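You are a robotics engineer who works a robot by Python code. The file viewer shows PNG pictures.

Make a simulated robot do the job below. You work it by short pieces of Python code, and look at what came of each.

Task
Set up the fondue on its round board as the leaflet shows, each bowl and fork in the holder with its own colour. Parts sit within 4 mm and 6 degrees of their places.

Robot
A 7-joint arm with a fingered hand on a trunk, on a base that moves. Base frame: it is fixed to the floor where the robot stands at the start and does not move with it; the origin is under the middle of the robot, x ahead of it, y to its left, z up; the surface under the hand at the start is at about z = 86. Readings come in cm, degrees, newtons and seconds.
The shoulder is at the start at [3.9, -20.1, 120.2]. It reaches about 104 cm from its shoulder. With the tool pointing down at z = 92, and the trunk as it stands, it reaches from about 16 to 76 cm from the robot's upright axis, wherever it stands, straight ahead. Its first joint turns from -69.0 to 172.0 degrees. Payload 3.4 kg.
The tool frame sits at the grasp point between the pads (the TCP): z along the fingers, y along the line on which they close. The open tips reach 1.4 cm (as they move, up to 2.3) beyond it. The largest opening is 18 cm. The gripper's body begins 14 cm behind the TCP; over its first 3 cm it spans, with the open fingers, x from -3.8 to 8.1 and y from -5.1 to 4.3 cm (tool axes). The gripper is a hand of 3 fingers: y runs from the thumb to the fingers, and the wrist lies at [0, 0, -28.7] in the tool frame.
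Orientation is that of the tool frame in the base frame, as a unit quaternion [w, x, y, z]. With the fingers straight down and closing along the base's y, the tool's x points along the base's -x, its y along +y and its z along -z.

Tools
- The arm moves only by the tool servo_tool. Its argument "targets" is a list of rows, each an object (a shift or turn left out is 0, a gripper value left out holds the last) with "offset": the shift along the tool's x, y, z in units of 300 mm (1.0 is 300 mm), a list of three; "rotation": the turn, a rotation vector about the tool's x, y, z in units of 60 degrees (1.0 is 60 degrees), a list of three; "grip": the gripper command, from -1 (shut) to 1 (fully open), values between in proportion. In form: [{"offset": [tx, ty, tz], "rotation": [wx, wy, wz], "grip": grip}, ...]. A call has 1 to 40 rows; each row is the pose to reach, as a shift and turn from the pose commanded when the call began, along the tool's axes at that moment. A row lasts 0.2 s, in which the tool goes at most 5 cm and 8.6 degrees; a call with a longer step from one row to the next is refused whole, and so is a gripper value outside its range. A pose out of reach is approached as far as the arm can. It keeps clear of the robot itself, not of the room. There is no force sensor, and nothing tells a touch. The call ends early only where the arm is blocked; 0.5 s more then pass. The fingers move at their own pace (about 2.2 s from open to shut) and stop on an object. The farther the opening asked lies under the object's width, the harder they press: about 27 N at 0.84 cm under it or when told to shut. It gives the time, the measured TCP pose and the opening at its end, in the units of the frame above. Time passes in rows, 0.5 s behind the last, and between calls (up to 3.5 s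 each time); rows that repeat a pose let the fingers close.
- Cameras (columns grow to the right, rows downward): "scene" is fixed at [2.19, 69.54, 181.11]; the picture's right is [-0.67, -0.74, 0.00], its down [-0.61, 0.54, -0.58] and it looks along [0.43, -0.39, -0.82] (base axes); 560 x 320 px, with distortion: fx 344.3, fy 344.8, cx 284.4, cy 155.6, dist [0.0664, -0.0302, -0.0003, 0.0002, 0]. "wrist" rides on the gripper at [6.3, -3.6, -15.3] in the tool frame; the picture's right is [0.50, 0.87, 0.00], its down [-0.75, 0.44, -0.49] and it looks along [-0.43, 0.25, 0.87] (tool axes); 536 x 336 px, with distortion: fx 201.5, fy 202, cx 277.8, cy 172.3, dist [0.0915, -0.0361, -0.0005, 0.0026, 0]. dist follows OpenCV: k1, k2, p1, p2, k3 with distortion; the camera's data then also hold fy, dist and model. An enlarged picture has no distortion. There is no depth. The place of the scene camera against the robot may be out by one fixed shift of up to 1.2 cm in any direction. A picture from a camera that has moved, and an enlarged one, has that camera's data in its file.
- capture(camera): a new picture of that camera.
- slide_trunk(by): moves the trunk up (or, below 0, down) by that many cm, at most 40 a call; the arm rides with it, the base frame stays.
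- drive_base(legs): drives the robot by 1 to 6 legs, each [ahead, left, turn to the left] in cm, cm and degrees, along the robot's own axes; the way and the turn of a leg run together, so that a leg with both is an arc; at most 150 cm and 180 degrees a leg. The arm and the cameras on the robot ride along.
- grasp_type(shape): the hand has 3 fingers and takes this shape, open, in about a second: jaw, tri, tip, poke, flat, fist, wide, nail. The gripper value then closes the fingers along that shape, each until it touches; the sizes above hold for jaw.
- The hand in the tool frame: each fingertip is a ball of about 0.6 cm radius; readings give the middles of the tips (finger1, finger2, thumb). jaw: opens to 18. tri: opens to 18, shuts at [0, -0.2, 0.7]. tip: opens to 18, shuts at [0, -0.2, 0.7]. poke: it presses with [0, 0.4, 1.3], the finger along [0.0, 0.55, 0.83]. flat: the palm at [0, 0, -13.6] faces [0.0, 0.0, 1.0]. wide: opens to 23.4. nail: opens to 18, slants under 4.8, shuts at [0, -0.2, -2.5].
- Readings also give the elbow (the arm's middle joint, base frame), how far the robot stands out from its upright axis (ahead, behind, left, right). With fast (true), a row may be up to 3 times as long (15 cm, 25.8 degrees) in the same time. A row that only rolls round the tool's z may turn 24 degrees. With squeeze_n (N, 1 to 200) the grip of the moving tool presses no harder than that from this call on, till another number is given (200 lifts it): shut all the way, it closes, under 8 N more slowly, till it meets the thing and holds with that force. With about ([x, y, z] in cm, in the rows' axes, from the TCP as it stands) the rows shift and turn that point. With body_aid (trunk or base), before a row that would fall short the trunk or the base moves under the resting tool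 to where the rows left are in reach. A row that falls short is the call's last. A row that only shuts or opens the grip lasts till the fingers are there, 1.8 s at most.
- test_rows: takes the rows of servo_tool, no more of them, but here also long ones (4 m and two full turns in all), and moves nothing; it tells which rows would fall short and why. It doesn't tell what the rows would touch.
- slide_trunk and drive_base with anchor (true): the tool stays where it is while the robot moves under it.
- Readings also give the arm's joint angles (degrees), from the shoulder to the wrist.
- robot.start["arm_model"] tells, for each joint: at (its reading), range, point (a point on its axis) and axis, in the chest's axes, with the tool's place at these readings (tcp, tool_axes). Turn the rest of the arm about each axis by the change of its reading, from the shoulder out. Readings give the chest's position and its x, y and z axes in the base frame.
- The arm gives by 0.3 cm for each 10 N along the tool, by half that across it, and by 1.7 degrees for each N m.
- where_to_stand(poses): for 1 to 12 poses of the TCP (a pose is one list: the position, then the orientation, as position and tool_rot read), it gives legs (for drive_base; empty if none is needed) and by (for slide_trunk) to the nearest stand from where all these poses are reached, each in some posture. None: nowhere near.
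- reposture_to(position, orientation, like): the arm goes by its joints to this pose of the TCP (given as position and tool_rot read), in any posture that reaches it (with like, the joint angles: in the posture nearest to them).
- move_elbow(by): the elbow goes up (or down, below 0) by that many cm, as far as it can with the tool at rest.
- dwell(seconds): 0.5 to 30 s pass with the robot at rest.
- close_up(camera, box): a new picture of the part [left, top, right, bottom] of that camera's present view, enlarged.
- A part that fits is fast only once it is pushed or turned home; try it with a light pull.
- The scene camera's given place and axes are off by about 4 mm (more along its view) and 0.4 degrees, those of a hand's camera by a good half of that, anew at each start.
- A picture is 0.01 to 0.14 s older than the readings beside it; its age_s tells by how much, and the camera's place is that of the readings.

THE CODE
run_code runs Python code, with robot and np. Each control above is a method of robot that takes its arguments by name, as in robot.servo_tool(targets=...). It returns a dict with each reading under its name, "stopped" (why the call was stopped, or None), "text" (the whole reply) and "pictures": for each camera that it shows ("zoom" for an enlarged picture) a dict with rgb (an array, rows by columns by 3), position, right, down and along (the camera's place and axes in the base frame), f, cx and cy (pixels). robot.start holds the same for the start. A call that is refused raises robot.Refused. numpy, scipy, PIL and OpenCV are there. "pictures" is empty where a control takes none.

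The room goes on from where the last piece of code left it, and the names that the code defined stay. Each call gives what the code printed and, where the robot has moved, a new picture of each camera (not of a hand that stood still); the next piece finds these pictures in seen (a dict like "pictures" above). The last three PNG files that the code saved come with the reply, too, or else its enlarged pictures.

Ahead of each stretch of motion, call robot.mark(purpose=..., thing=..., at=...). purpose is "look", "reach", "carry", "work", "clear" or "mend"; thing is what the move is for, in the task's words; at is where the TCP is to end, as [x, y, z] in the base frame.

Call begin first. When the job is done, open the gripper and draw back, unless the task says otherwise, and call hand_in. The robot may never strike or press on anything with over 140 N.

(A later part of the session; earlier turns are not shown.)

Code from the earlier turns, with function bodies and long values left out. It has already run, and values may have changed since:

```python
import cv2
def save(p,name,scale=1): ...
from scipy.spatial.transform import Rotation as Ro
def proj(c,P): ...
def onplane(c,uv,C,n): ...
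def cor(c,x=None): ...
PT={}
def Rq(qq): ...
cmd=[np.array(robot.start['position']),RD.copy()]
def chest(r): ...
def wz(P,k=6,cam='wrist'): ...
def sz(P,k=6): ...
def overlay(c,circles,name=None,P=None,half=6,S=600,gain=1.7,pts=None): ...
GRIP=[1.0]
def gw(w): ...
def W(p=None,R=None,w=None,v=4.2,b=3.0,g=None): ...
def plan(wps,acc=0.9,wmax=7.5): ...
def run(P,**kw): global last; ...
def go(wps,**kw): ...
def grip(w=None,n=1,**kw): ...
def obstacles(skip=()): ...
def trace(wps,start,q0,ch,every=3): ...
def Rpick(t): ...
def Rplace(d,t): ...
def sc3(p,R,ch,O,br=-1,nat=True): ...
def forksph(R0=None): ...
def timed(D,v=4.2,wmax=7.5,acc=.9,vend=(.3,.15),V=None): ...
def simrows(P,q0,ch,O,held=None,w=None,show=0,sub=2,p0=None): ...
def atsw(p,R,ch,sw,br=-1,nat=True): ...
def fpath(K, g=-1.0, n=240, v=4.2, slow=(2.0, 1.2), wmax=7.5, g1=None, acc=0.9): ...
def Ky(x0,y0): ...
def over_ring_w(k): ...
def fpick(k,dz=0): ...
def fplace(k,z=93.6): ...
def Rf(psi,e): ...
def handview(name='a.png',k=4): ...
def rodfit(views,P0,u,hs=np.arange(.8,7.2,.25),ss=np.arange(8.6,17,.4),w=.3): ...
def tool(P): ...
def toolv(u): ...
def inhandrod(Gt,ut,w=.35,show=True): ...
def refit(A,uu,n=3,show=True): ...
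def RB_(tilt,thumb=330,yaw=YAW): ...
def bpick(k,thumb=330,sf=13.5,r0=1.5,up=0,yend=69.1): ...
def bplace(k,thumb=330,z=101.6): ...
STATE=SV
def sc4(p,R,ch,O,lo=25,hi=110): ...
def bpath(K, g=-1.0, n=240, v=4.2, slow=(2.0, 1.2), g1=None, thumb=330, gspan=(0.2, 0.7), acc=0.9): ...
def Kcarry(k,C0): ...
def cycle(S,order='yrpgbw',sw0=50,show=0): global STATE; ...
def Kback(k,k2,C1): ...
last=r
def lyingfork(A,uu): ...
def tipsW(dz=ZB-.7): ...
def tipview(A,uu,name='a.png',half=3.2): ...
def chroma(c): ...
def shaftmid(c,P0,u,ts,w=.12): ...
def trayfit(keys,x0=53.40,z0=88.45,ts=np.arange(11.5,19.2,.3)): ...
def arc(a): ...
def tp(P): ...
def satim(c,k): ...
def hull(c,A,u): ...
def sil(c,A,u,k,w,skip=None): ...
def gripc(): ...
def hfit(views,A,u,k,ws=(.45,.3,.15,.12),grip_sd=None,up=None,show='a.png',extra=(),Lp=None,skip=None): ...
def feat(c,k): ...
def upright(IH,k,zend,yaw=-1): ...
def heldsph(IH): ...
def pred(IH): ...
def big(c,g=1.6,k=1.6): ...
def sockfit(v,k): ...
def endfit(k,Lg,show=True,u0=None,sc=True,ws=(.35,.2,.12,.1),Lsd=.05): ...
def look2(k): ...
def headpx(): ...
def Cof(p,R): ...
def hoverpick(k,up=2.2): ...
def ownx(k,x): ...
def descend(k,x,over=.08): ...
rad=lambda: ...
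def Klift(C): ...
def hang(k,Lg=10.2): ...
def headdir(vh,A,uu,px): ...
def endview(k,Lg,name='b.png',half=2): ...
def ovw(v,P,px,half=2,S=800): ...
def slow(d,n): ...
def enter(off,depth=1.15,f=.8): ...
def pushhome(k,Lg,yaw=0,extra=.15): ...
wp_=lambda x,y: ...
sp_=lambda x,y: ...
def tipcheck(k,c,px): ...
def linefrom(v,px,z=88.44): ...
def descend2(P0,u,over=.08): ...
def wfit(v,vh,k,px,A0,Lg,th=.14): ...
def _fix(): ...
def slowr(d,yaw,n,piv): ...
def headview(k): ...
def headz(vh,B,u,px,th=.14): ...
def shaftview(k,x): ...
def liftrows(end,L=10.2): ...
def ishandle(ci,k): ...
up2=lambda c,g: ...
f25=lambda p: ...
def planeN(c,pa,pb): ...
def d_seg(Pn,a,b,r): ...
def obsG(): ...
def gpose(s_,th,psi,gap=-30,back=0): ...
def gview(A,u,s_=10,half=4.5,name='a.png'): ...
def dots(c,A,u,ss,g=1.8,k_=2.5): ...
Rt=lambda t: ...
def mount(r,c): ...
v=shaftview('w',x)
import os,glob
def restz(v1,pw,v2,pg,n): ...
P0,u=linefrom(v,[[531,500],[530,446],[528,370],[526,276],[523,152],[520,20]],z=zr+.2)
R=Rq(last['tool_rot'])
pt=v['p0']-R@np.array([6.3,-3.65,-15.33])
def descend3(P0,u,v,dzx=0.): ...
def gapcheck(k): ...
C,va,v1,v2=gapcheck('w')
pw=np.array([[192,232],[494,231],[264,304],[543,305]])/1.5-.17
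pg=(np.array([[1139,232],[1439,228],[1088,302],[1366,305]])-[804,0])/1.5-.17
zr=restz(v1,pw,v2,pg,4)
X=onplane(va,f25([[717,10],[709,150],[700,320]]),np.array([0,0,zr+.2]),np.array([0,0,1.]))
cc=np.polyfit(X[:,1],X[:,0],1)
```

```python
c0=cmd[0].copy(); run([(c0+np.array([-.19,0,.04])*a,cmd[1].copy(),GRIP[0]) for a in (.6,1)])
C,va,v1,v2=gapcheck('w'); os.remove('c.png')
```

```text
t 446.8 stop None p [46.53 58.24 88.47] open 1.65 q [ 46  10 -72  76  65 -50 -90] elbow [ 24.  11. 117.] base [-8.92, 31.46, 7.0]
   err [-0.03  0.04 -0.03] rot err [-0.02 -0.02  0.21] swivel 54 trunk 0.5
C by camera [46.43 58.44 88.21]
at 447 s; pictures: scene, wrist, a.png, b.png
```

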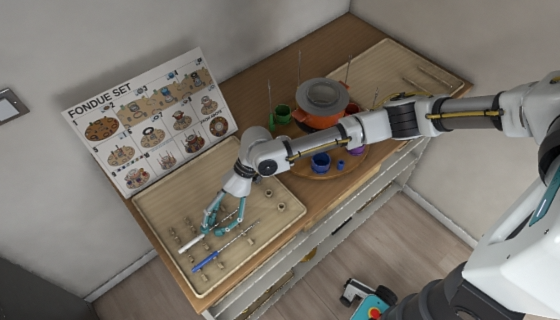

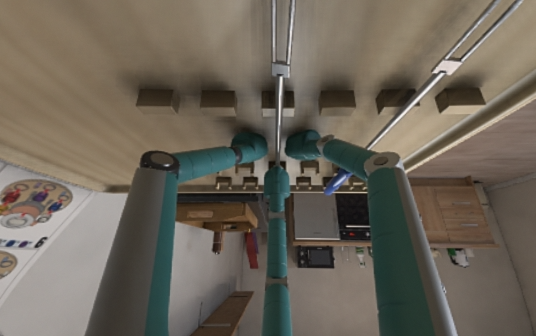

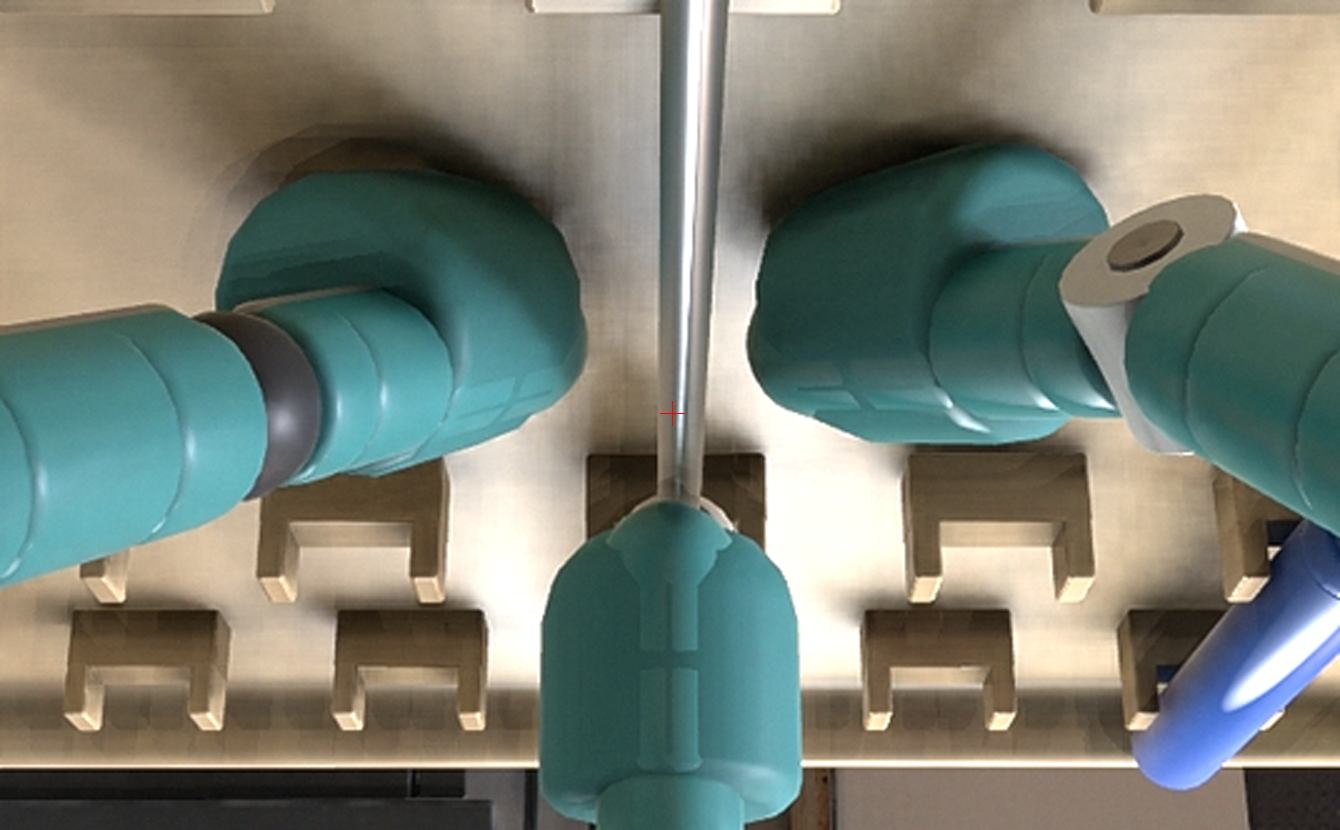

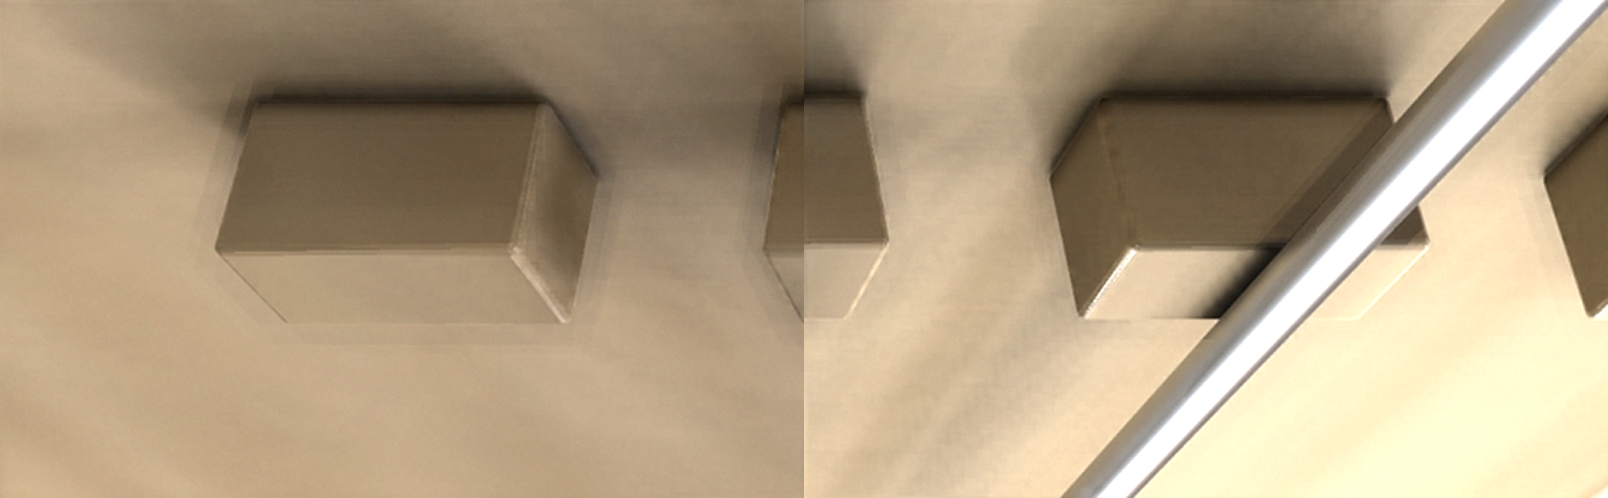

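```python
r=grip(squeeze_n=3); print(rad()); va=wz(C,6); s=sz(C,6); save(np.hstack([overlay(c,[(C,.01)],P=C,half=2.6,S=700,gain=1.8) for c in (va,s)]),'a.png')
```

```text
t 448.0 stop None p [46.5  58.29 88.52] open 0.3 q [ 46  10 -72  76  65 -50 -90] elbow [ 24.  11. 117.] base [-8.92, 31.46, 7.0]
   err [-0.06  0.09  0.02] rot err [ 0.14 -0.2   0.11] swivel 54 trunk 0.5
   tips [[0.52, 0.33, 0.76], [-0.98, 0.61, 0.73], [-0.03, -0.71, 0.63]]
[0.62, 1.15, 0.71]
at 448 s; pictures: scene, wrist, a.png
```

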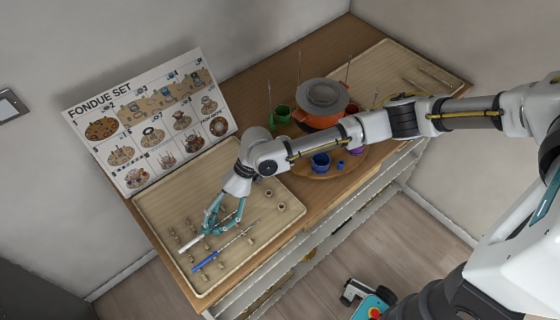

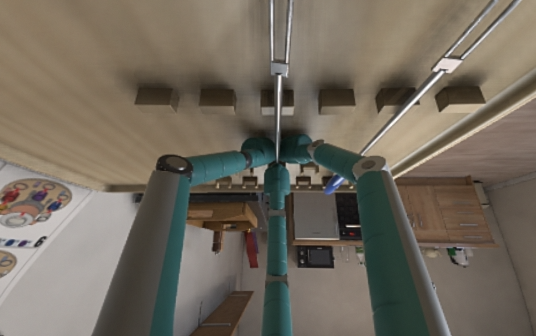

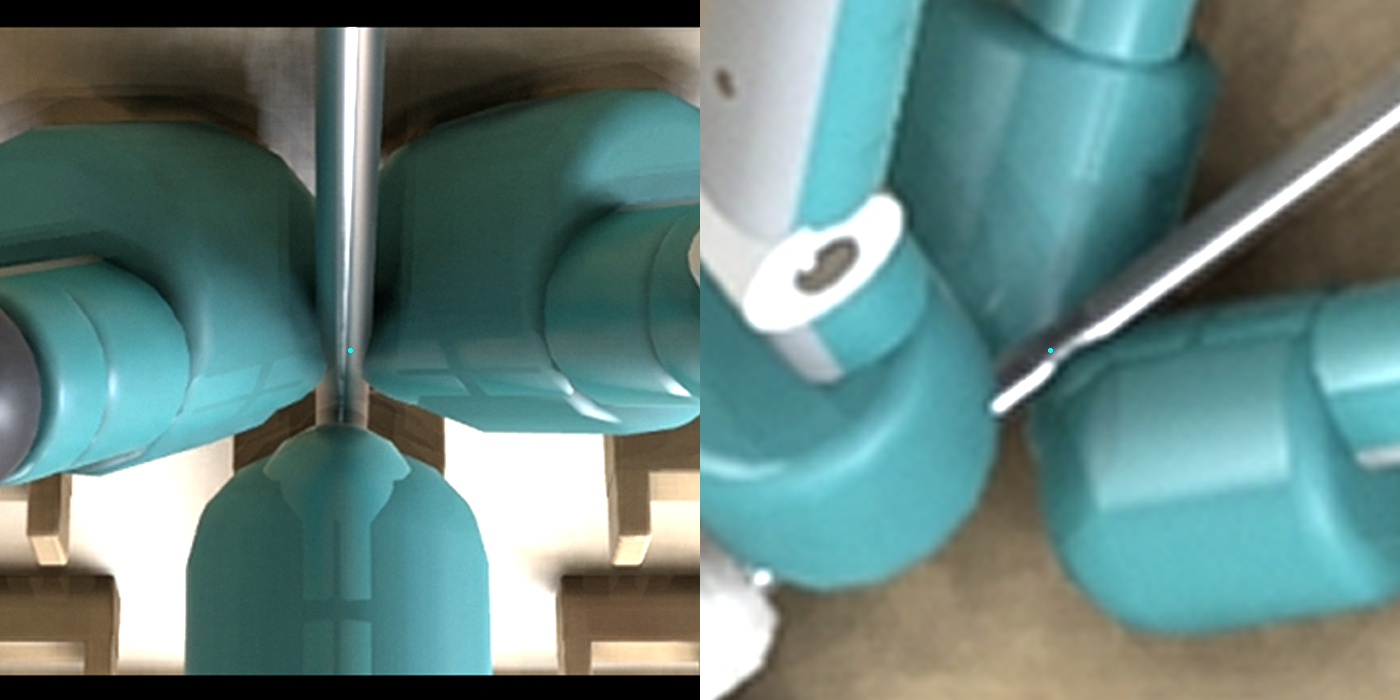

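```python
P=liftrows([47,45,104.0],L=10.5); STATE['fork']['w']='hand'; t=tp(P); print(t)
qd,res,inf=simrows(P,last['joint angles'],chest(last),obstacles(),None,.3); assert 'every row' in t and all(a[0]>2 for k_,a in res.items() if k_ not in('trayL','table'))
robot.mark(purpose='carry',thing='white fork',at=[47,45,104.0])
run(P); print(rad()); A,uu,vh=hang('w',10.4)
```

```text
every row is in reach
17 rows; trayL/pad@0 -0.4, table/pad@0 0.3, bfork/mid@0 2.7, pfork/elbow@3 11.6, pot/fore@0 11.7, wS/cam@0 13.4 | fails 0 margin 20 body 18 maxstep 7 q [ 68  13 -77  91  69 -95 -68] sw 67
t 452.0 stop None p [ 46.94  45.11 104.32] open 0.35 q [ 68  13 -77  92  69 -95 -67] elbow [ 32.  10. 130.] base [-8.92, 31.46, 7.0]
   err [-0.06  0.13 -0.03] rot err [-0.03 -0.14 -0.1 ] swivel 68 trunk 0.5
[0.43, 1.02, 0.46]
end [46.88 45.79 93.64] tilt deg [-0.31 -2.71] pts [23, 98] med 0.011 grip at 10.35 off [0.17 0.15 0.01]
tool [-0.14  0.19 10.7 ] [ 0. -0. -1.]
at 452 s; pictures: scene, wrist, a.png, b.png
```

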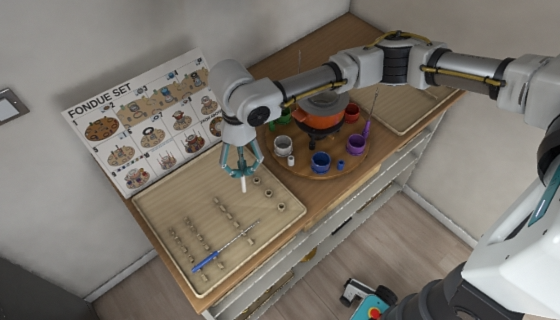

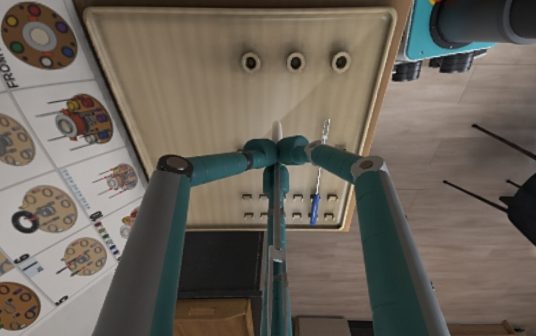

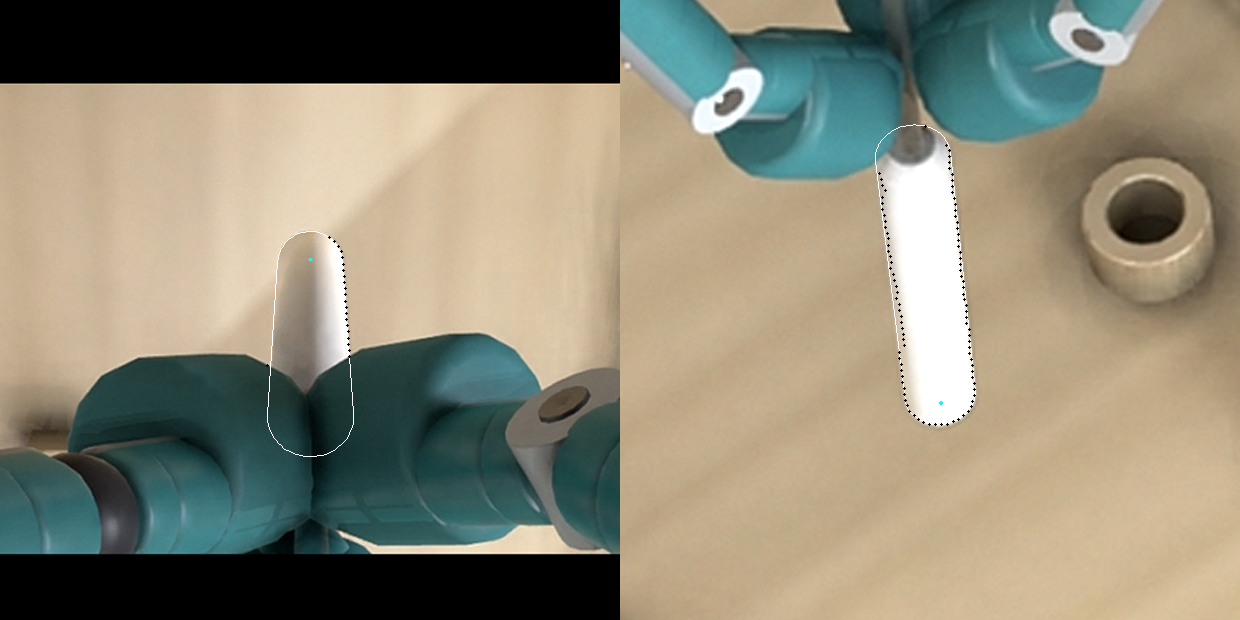

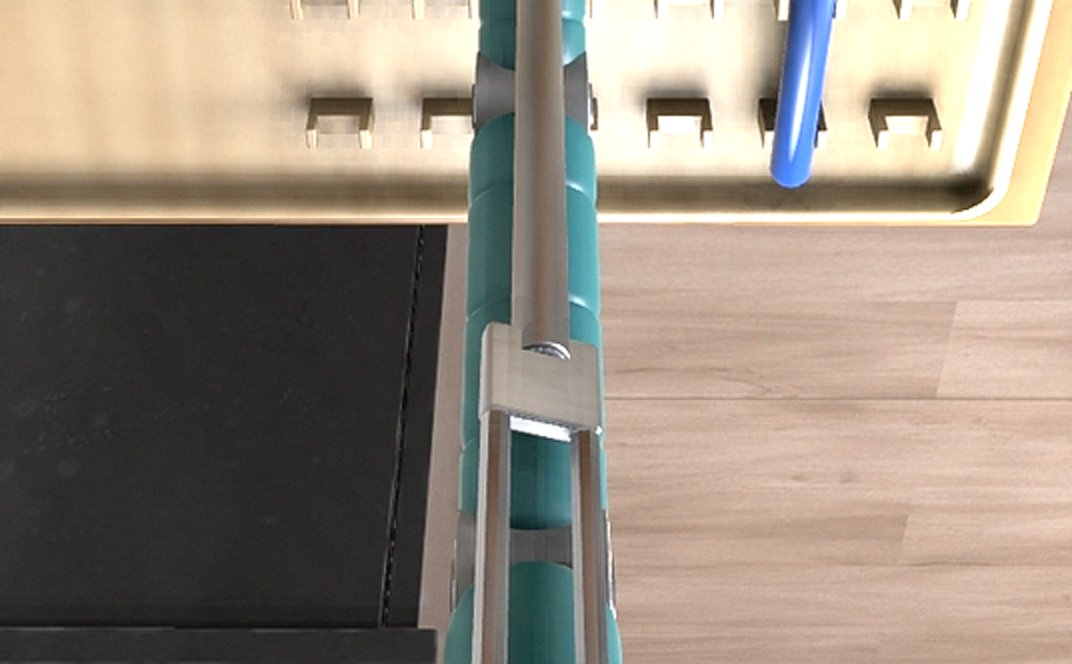

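```python
hp=[[492,409],[601,430]]; Lg=10.35
E=onplane(vh,np.array(hp,float)/2,A+uu*20,uu); e=headdir(vh,A,uu,hp)
IH=dict(A=tool(A),u=toolv(uu),e=toolv(e)); ph,Rh=upright(IH,'w',92.05,yaw=-1); print(ph,np.degrees(Ro.from_matrix(Rh@cmd[1].T).as_rotvec()))
wp=[W([47.8,30,103.9],Rh,v=2.8,b=2.5),W(ph+[0,.2,.9],Rh,v=2,b=.8),W(ph,Rh,v=1.0)]
P=plan(wp,acc=.45); qd,res,inf=simrows(P,last['joint angles'],chest(last),obstacles(),heldsph(IH),.3,show=2); print(tp(P))
```

```text
head width 0.75 prongs -17.6 centre-axis [-0.05  0.54  0.03]
[ 47.86  26.64 102.75] [-2.74 -0.22 16.5 ]
    0 [ 47.  44. 104.] z [ 0.  0. -1.] x [-0.5 -0.9 -0. ] [ 68  14 -77  91  69 -95 -69] sw 68 E [ 32.  10. 130.] trayL/held 6.4, table/held 7.1 
    2 [ 47.  42. 104.] z [-0.  0. -1.] x [-0.5 -0.9 -0. ] [ 68  17 -77  94  70 -95 -72] sw 69 E [ 32.   8. 130.] trayL/held 6.4, table/held 7.0 
    4 [ 47.  38. 104.] z [-0.  0. -1.] x [-0.4 -0.9 -0. ] [ 68  22 -77  97  70 -95 -77] sw 70 E [ 31.   5. 130.] trayL/held 6.2, table/held 6.9 
    6 [ 48.  34. 104.] z [-0.  0. -1.] x [-0.3 -0.9 -0. ] [ 68  27 -77 101  71 -95 -84] sw 72 E [ 30.   1. 130.] wS/held 5.9, trayL/held 6.1 
    8 [ 48.  30. 104.] z [-0. -0. -1.] x [-0.3 -1.   0. ] [ 67  32 -77 103  72 -95 -90] sw 74 E [ 30.  -2. 131.] wS/held 2.7, wbowl/held 4.7 
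    10 [ 48.  27. 104.] z [-0. -0. -1.] x [-0.2 -1.   0. ] [ 67  35 -77 105  72 -94 -92] sw 74 E [ 29.  -4. 131.] wS/held 1.6, wbowl/held 3.2 
    12 [ 48.  27. 103.] z [-0. -0. -1.] x [-0.2 -1.   0. ] [ 66  36 -77 105  71 -94 -92] sw 75 E [ 28.  -4. 130.] wS/held 0.7, wbowl/held 2.7 
13 rows; wS/held@12 0.7, wbowl/held@12 2.7, handles/pad@12 2.9, board/held@12 3.8, pot/mid@12 4.9, table/held@12 5.5 | fails 0 margin 20 body 24 maxstep 4 q [ 66  36 -77 105  71 -94 -92] sw 75
every row is in reach
at 452 s; pictures: scene, wrist
```

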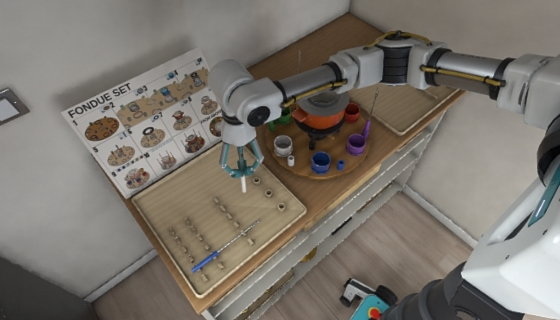

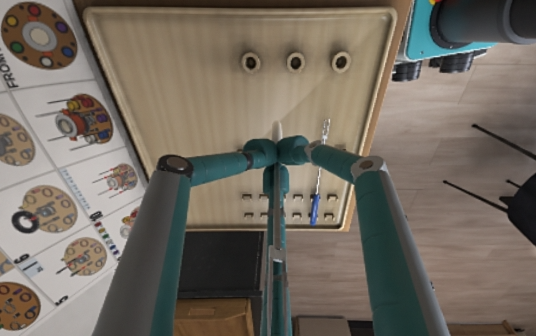

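```python
Gc=gripc(); uu=(Gc-A)/np.linalg.norm(Gc-A); n_=vh['position']-A; n_-=uu*(n_@uu); n_/=np.linalg.norm(n_); E=onplane(vh,np.array(hp,float)/2,A+n_*.14,n_); print('head s',(E.mean(0)-A)@uu,uu)
IH['u']=toolv(uu); ph,Rh=upright(IH,'w',92.05,yaw=-1)
wp=[W([47.8,30,103.9],Rh,v=2.8,b=2.5),W(ph+[0,.2,.9],Rh,v=2,b=.8),W(ph,Rh,v=1.0)]
robot.mark(purpose='carry',thing='white fork',at=[float(a) for a in ph-[0,0,3.9]])
run(plan(wp,acc=.45)); print(rad()); v,s,Sc,Ai=endview('w',Lg)
A,uu=pred(IH); vh=wz(A+uu*19.8,3.5); save(cv2.resize(np.clip(vh['rgb']*2.,0,255).astype(np.uint8),None,fx=2,fy=2,interpolation=cv2.INTER_CUBIC),'c.png')
```

```text
head s 20.269092259537477 [ 0.01 -0.03  1.  ]
t 455.0 stop None p [ 47.67  26.47 102.78] open 0.26 q [ 65  37 -76 107  70 -93 -91] elbow [ 28.  -5. 130.] base [-8.92, 31.46, 7.0]
   err [-0.07  0.03  0.03] rot err [-0.08 -0.15  0.13] swivel 74 trunk 0.5
[0.43, 1.06, 0.49]
wloc ['bS'] shift(base) [-0.08 -0.05  0.04] turn [-0.01 -0.03 -0.01] res 0.002
socket outer [-0.07  0.03 -0.06] 81 0.033  inner [-0.04 -0.03  0.  ] 77 0.024
height over the rim 0.83
at 455 s; pictures: scene, wrist, b.png, c.png
```

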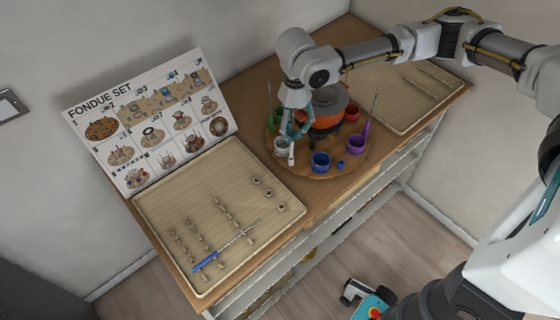

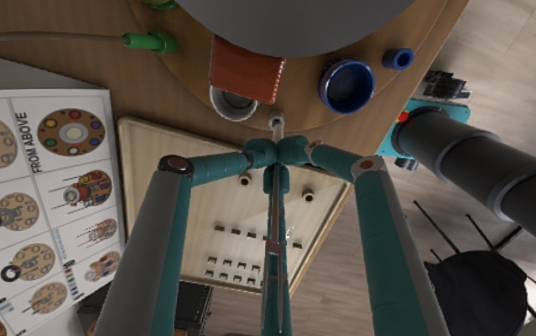

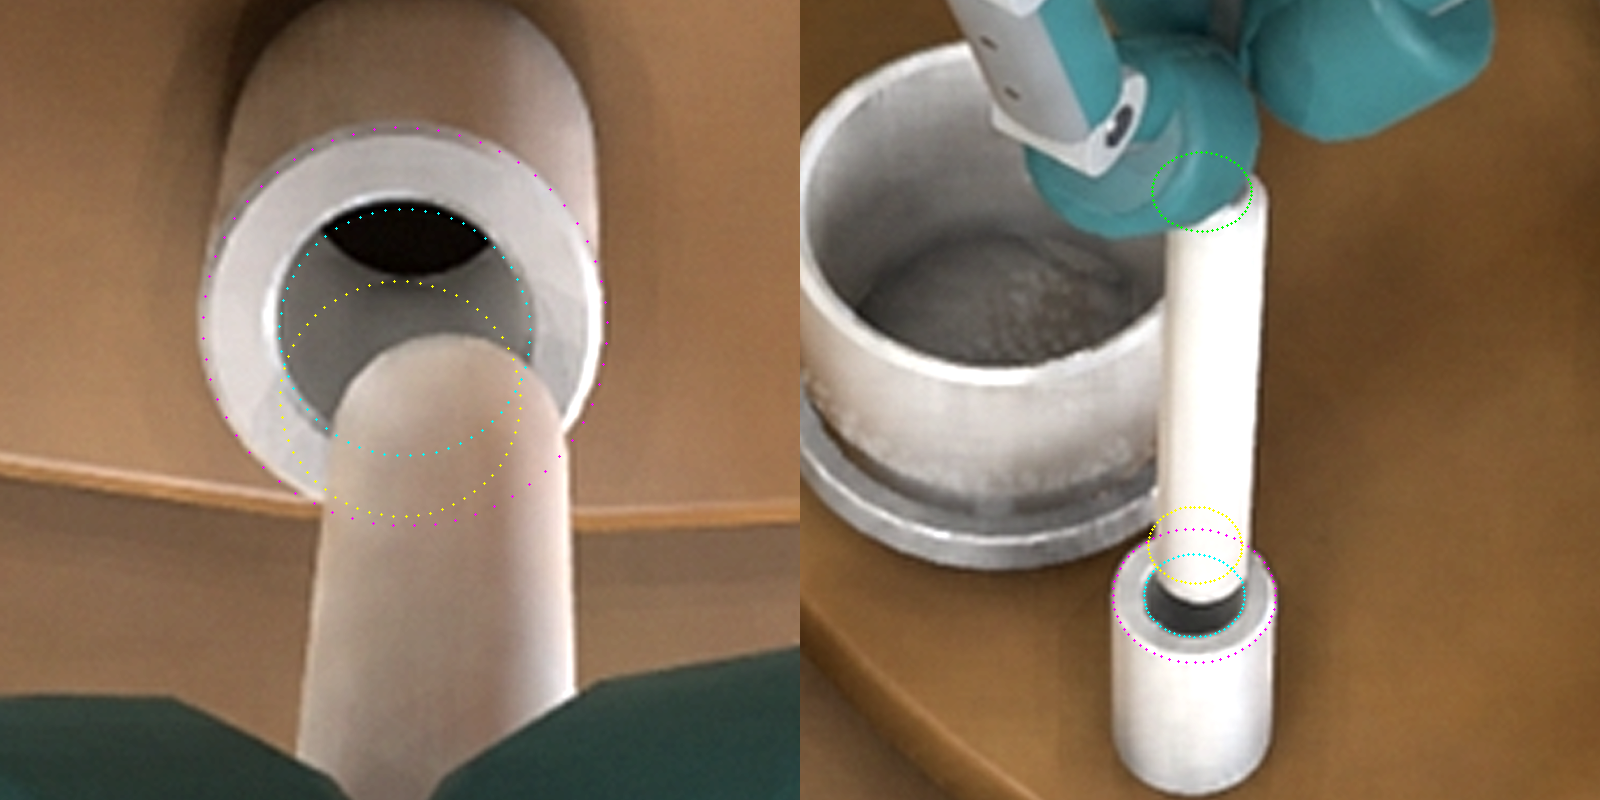

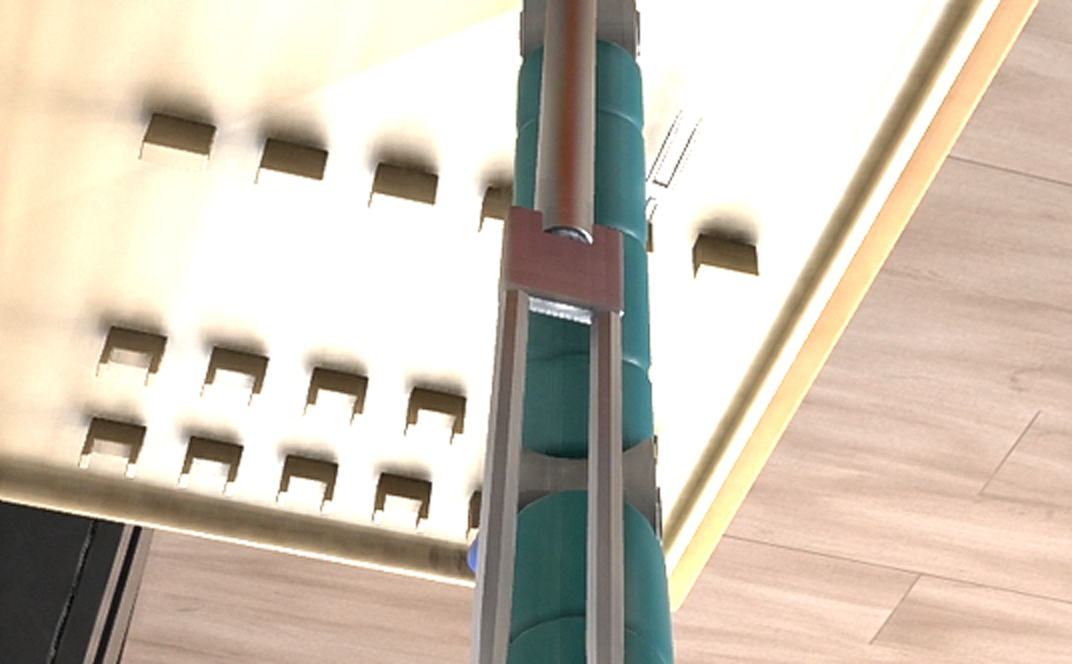

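```python
e=headdir(vh,A,uu,[[509,285],[622,313]])
off=ovw(v,Ai+[0,0,.3],[448,456]); print(off)
slow([-off[0]*.85,-off[1]*.85,-.5],4); print(rad()); v,s,Sc,Ai=endview('w',Lg)
```

```text
head width 0.73 prongs -4.1 centre-axis [-0.02 -0.67  0.  ]
[-0.31  0.21  0.  ]
t 455.9 stop None p [ 47.94  26.28 102.31] open 0.26 q [ 65  36 -76 106  70 -93 -92] elbow [ 28.  -5. 130.] base [-8.92, 31.46, 7.0]
   err [-0.07  0.02  0.06] rot err [-0.08 -0.15  0.13] swivel 74 trunk 0.5
[0.43, 1.06, 0.49]
wloc ['bS'] shift(base) [-0.06 -0.06  0.04] turn [-0.01 -0.03 -0.01] res 0.002
socket outer [-0.04  0.06 -0.06] 73 0.030  inner [-0.01  0.01  0.  ] 71 0.023
height over the rim 0.36
at 456 s; pictures: scene, wrist, b.png
```

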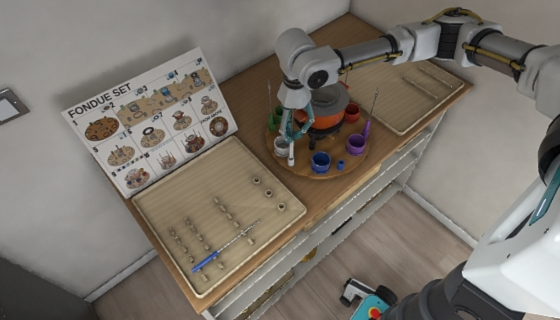

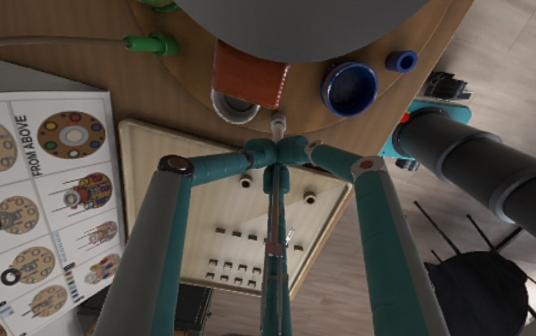

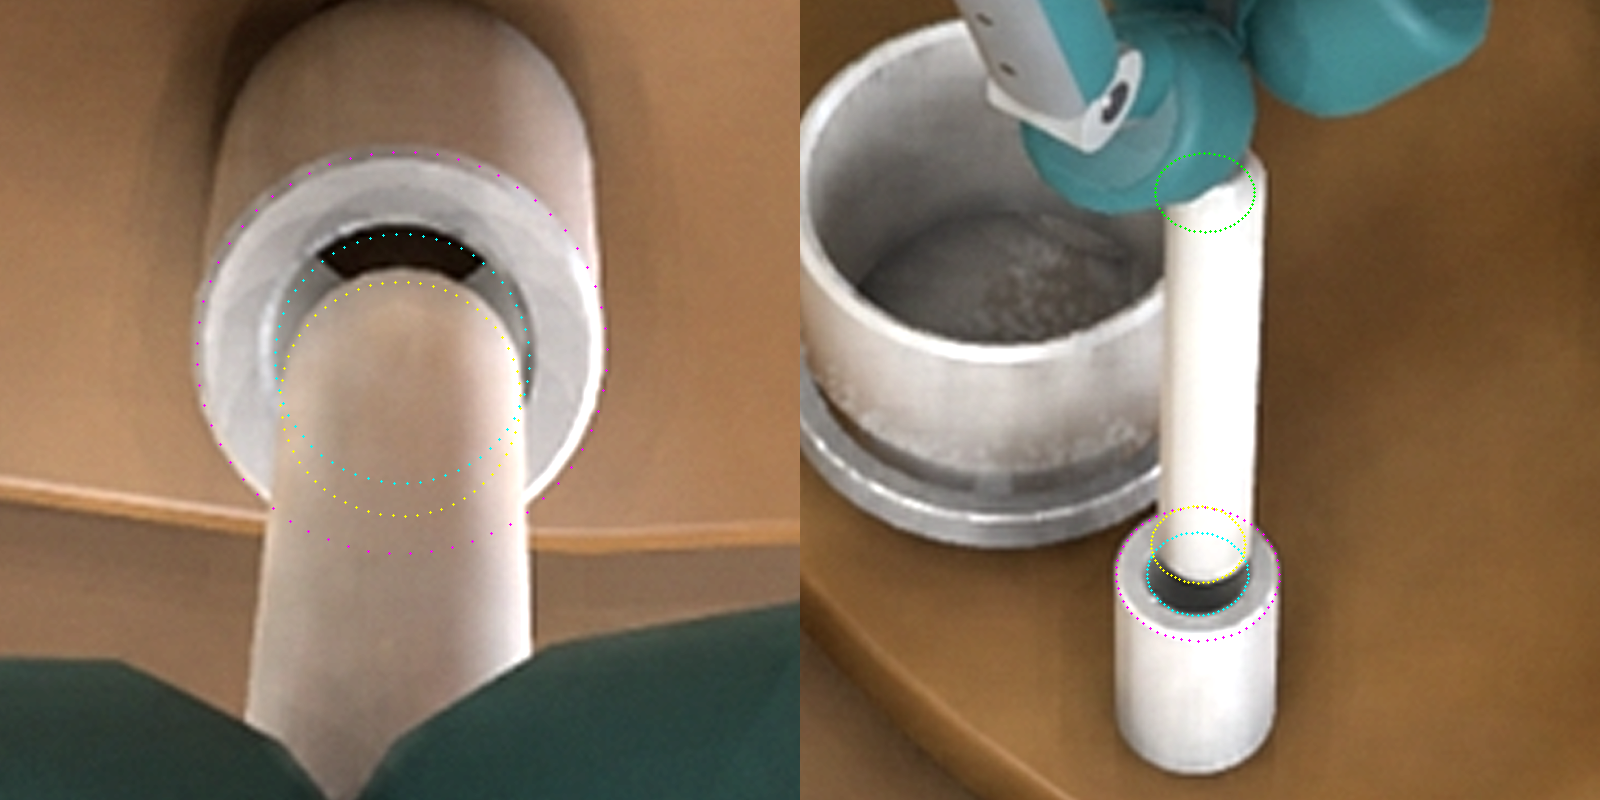

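```python
off=ovw(v,Ai+[0,0,.3],[402,393]); print(off)
c0=cmd[0].copy(); d=np.array([-off[0],-off[1],0])
run([(c0+d*a+[0,0,-b],cmd[1].copy(),-1.) for a,b in((.5,.08),(1,.25),(1,.5),(1,.9),(1,1.35))]); print(rad()); look2('w')
```

```text
[ 0.   -0.04  0.  ]
t 457.4 stop None p [ 48.15  26.42 100.95] open 0.26 q [ 65  36 -78 105  69 -91 -92] elbow [ 28.  -5. 130.] base [-8.92, 31.46, 7.0]
   err [0.14 0.12 0.05] rot err [-0.08 -0.15  0.13] swivel 75 trunk 0.5
[0.43, 1.06, 0.49]
at 457 s; pictures: scene, wrist, a.png
```

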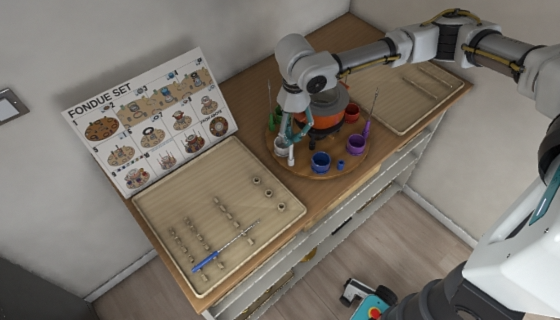

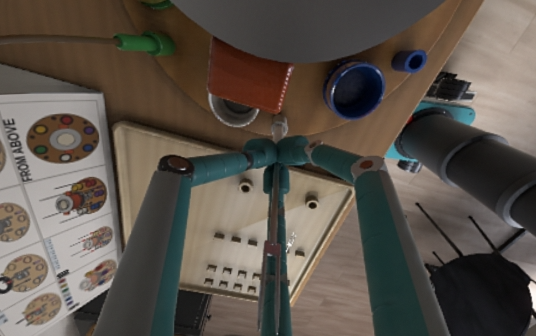

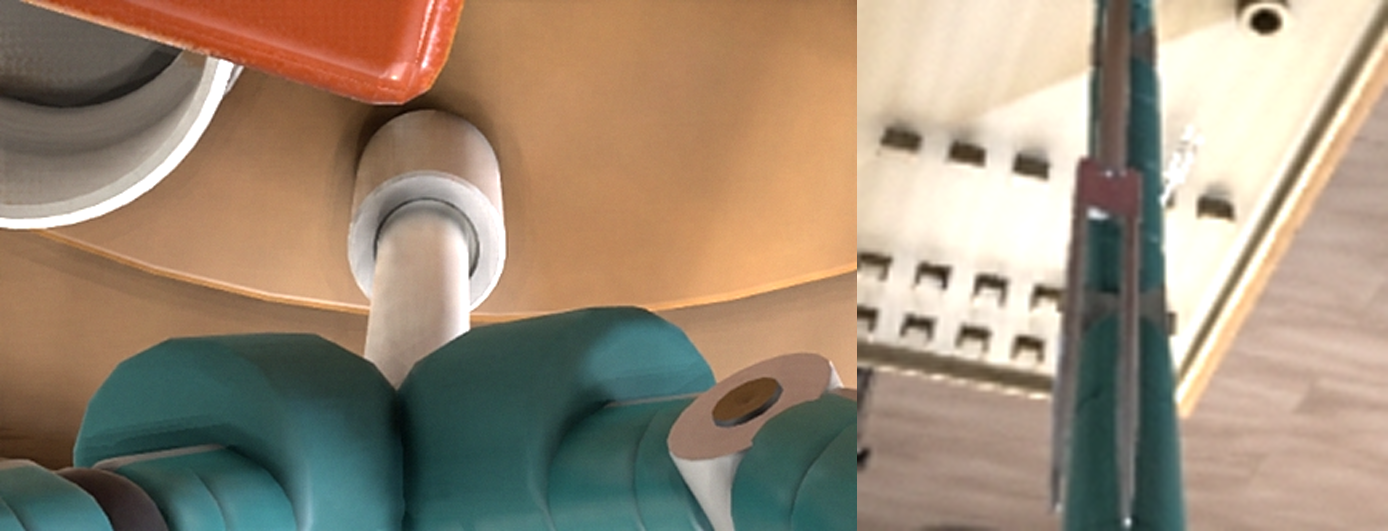

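```python
robot.mark(purpose='work',thing='white fork',at=[47.8,26.5,98.8])
pushhome('w',Lg,yaw=2.5); print(rad())
Gc=gripc(); B=np.r_[PT['wS'][:2],88.2]; ub=(Gc-B)/np.linalg.norm(Gc-B); print(Gc,ub); vh=wz(B+ub*21.3,2.6); save(up2(vh,1.7),'b.png')
```

```text
wloc ['bS'] shift(base) [-0.05 -0.02  0.03] turn [-0.   -0.02 -0.01] res 0.001
push [-0.35  0.02 -2.23]
t 458.6 stop None p [47.86 26.5  98.55] open 0.26 q [ 63  36 -79 104  68 -89 -95] elbow [ 28.  -5. 129.] base [-8.92, 31.46, 7.0]
   err [ 0.19  0.17 -0.12] rot err [0.01 0.06 0.16] swivel 75 trunk 0.5
[0.43, 1.06, 0.49]
[47.79 26.85 98.2 ] [0.01 0.01 1.  ]
at 459 s; pictures: scene, wrist, a.png, b.png
```

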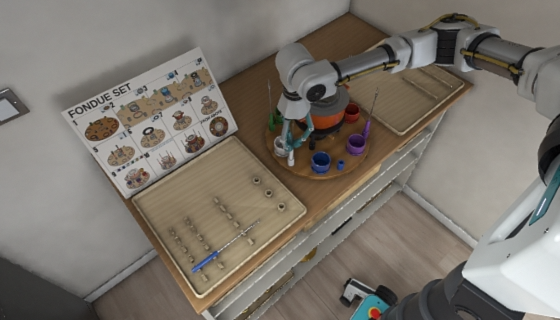

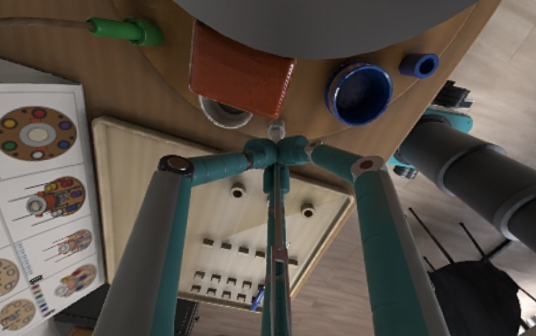

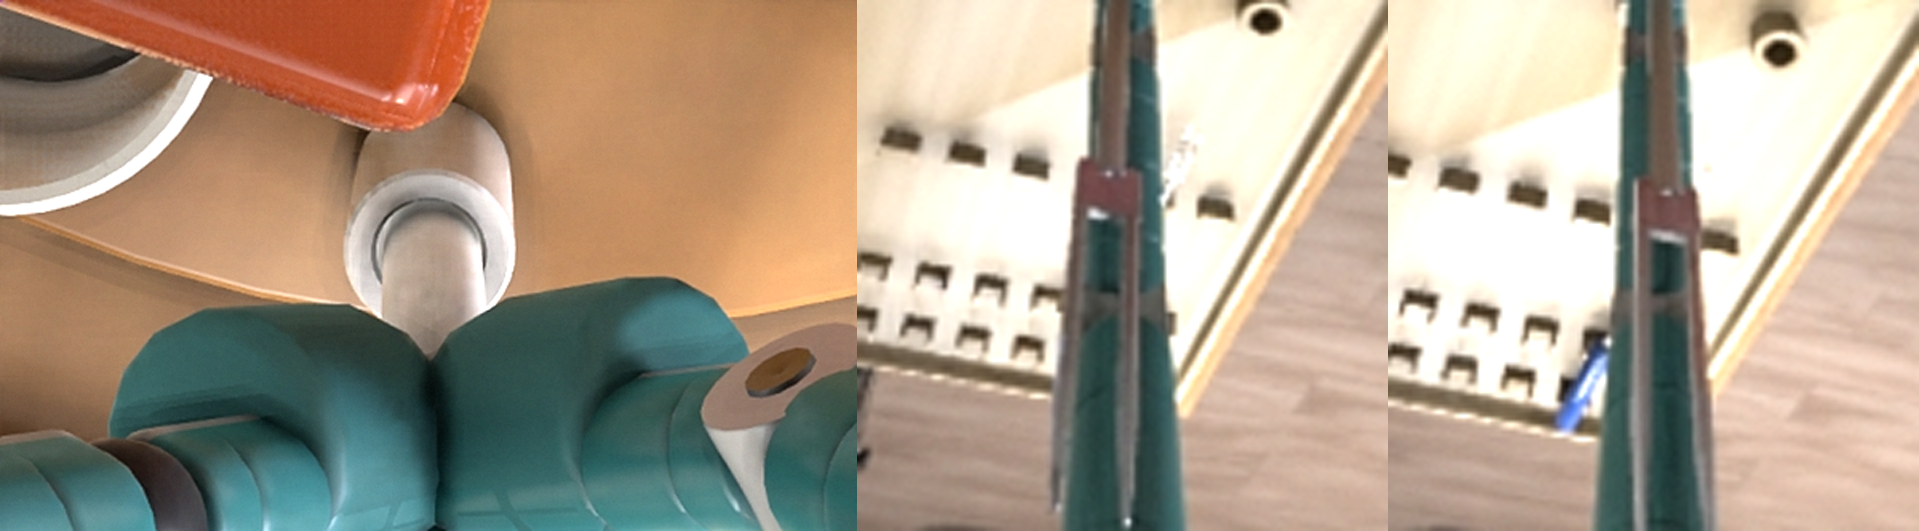

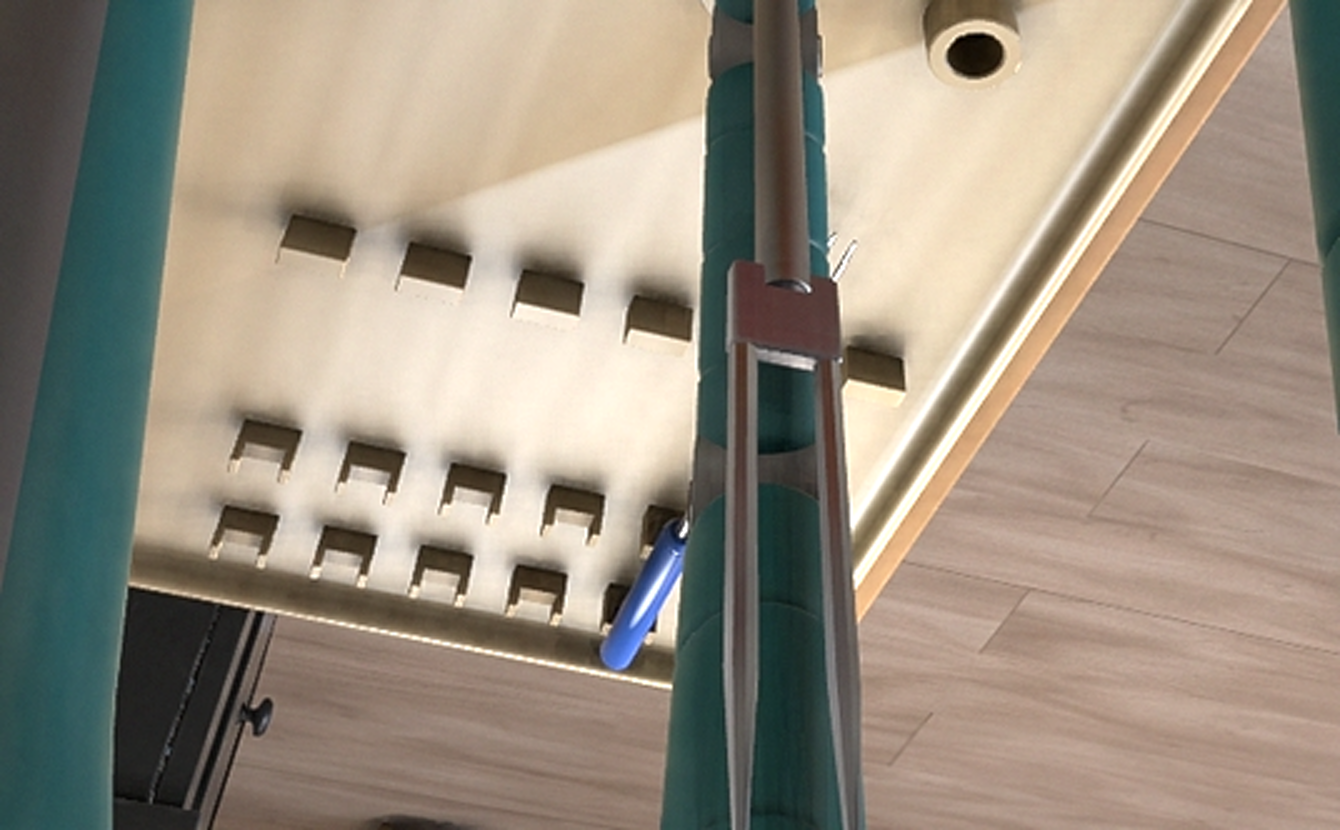

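```python
E=onplane(vh,f25([[737,341],[839,360]]),B+ub*20,ub); e=E[0]-E[1]; print('head',np.degrees(np.arctan2(e[1],e[0])),np.linalg.norm(e),E.mean(0)-B-ub*20)
STATE['fork']['w']='set'; c0=cmd[0].copy(); R0=cmd[1].copy(); pk,Rk=hoverpick('b'); pk=pk+[-.15,0,0]
cen=np.r_[PT['wS'][:2]-Cof(c0,R0)[:2],0]*.7; print(cen,[np.degrees(np.arctan2(*(R0@[np.cos(np.radians(a)),np.sin(np.radians(a)),0])[1::-1])).round() for a in (30,150,270)])
dirn=np.array([np.cos(np.radians(108)),np.sin(np.radians(108)),0]); p1=c0+cen+[0,0,2.8]; p2=p1+dirn*8+[0,0,1.0]
wp=[W(p1,w=2.6,v=2.0,b=1.2),W(p2,v=3.5,b=2.5),W([41.5,46,101.5],RB_(18,thumb=336),w=1.7,v=4.2,b=4),W(pk+[0,-1.2,3.4],Rk,v=3.5,b=2),W(pk,Rk,v=1.6)]
GR=GRIP[0]; GRIP[0]=gw(2.6); P=plan(wp); GRIP[0]=GR
qd,res,inf=simrows(P,last['joint angles'],chest(last),obstacles(),show=1); print(tp(P))
robot.mark(purpose='clear',thing='white fork',at=[float(a) for a in p2])
grip(2.6)
s=sz(PT['wS']+[0,0,8],5); v=wz(PT['wS']+[0,0,5],4); save(np.hstack([big(v,2),big(s)]),'b.png')
```

```text
head 3.503564235917244 0.6954468263234546 [-0.58 -0.43  0.01]
[0.02 0.31 0.  ] [np.float64(-132.0), np.float64(108.0), np.float64(-12.0)]
    0 [48. 26. 99.] z [ 0.  0. -1.] x [-0.2 -1.  -0. ] [ 64  36 -79 104  68 -89 -95] sw 75 E [ 28.  -5. 129.] wfork/dist 0.4, handles/mid 2.4 
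    1 [ 48.  27. 101.] z [ 0.  0. -1.] x [-0.2 -1.  -0. ] [ 65  36 -78 105  69 -91 -95] sw 75 E [ 28.  -5. 130.] wfork/dist 0.6, handles/mid 2.7 
    2 [ 47.  28. 102.] z [ 0.  0. -1.] x [-0.2 -1.  -0. ] [ 65  35 -78 105  70 -92 -93] sw 75 E [ 28.  -4. 130.] wfork/dist 0.5, handles/mid 3.8 
    3 [ 47.  29. 102.] z [ 0.  0. -1.] x [-0.2 -1.  -0. ] [ 66  33 -78 106  70 -92 -92] sw 74 E [ 29.  -3. 130.] wfork/pad 1.1, handles/mid 5.5 
    4 [ 46.  32. 102.] z [ 0.  0. -1.] x [-0.2 -1.  -0. ] [ 66  31 -79 105  69 -93 -89] sw 73 E [ 29.  -2. 129.] wfork/pad 2.8, handles/pad 7.8 
    5 [ 45.  34. 102.] z [ 0.  0. -1.] x [-0.2 -1.  -0. ] [ 66  29 -79 105  69 -93 -87] sw 72 E [ 30.  -0. 129.] wfork/pad 4.7, handles/mid 9.8 
    6 [ 45.  36. 102.] z [ 0.   0.1 -1. ] x [-0.2 -1.  -0.1] [ 65  27 -78 105  69 -92 -85] sw 71 E [ 30.   0. 129.] wfork/cam 5.2, handles/mid 11.6 
    7 [ 44.  38. 102.] z [ 0.   0.1 -1. ] x [-0.3 -1.  -0.1] [ 64  27 -77 106  69 -90 -82] sw 70 E [ 30.   1. 128.] wfork/cam 4.9, pfork/elbow 12.5 
    8 [ 43.  41. 102.] z [-0.   0.2 -1. ] x [-0.3 -0.9 -0.2] [ 62  25 -76 106  67 -87 -78] sw 68 E [ 29.   2. 127.] wfork/cam 5.2, pfork/elbow 11.7 
    9 [ 42.  43. 102.] z [-0.   0.2 -1. ] x [-0.4 -0.9 -0.2] [ 60  24 -75 107  66 -84 -74] sw 66 E [ 29.   2. 126.] wfork/cam 6.0, pfork/elbow 11.0 
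    10 [ 42.  46. 101.] z [ 0.   0.3 -0.9] x [-0.4 -0.9 -0.3] [ 58  24 -75 107  64 -81 -72] sw 64 E [ 28.   3. 124.] wfork/cam 7.0, pfork/elbow 10.3 
    11 [ 41.  48. 100.] z [ 0.   0.4 -0.9] x [-0.4 -0.8 -0.3] [ 55  23 -74 106  62 -76 -71] sw 62 E [ 28.   3. 123.] wfork/cam 8.1, bfork/pad 9.1 
    12 [41. 51. 98.] z [ 0.   0.5 -0.9] x [-0.5 -0.8 -0.4] [ 52  22 -74 104  60 -71 -71] sw 60 E [ 27.   4. 121.] bfork/pad 7.6, trayL/pad 9.1 
    13 [40. 53. 97.] z [ 0.   0.5 -0.8] x [-0.5 -0.7 -0.5] [ 49  21 -74 102  58 -65 -71] sw 58 E [ 25.   4. 119.] bfork/pad 5.8, trayL/pad 7.3 
    14 [40. 55. 95.] z [ 0.   0.6 -0.8] x [-0.5 -0.7 -0.5] [ 46  19 -74 100  56 -60 -72] sw 56 E [ 24.   5. 118.] bfork/pad 4.5, trayL/pad 5.9 
    15 [40. 57. 94.] z [ 0.   0.6 -0.8] x [-0.5 -0.7 -0.5] [ 44  18 -74  98  55 -56 -73] sw 55 E [ 23.   6. 117.] bfork/pad 3.4, trayL/pad 4.7 
    16 [40. 58. 92.] z [ 0.   0.6 -0.8] x [-0.5 -0.7 -0.6] [ 43  17 -74  95  55 -54 -74] sw 54 E [ 23.   6. 116.] bfork/pad 1.9, trayL/pad 3.1 
    17 [40. 58. 91.] z [ 0.   0.6 -0.8] x [-0.5 -0.7 -0.6] [ 42  16 -74  93  55 -52 -75] sw 53 E [ 23.   7. 116.] bfork/pad 0.9, trayL/pad 1.8 
    18 [40. 58. 91.] z [ 0.   0.6 -0.8] x [-0.5 -0.7 -0.6] [ 42  16 -75  92  55 -52 -76] sw 53 E [ 23.   7. 116.] bfork/pad 0.5, trayL/pad 1.3 
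19 rows; wfork/dist@0 0.4, bfork/pad@18 0.5, trayL/pad@18 1.3, table/pad@18 1.9, handles/mid@0 2.4, pot/prox@0 3.9 | fails 0 margin 22 body 20 maxstep 6 q [ 42  16 -75  92  55 -52 -76] sw 53
every row is in reach
t 459.8 stop None p [47.84 26.48 98.51] open 2.76 q [ 63  36 -79 104  68 -89 -95] elbow [ 28.  -5. 129.] base [-8.92, 31.46, 7.0]
   err [ 0.17  0.15 -0.16] rot err [0.01 0.06 0.16] swivel 75 trunk 0.5
   tips [[1.61, 0.94, 0.66], [-1.8, 0.95, 0.63], [0.09, -1.79, 0.7]]
at 460 s; pictures: scene, wrist, b.png
```

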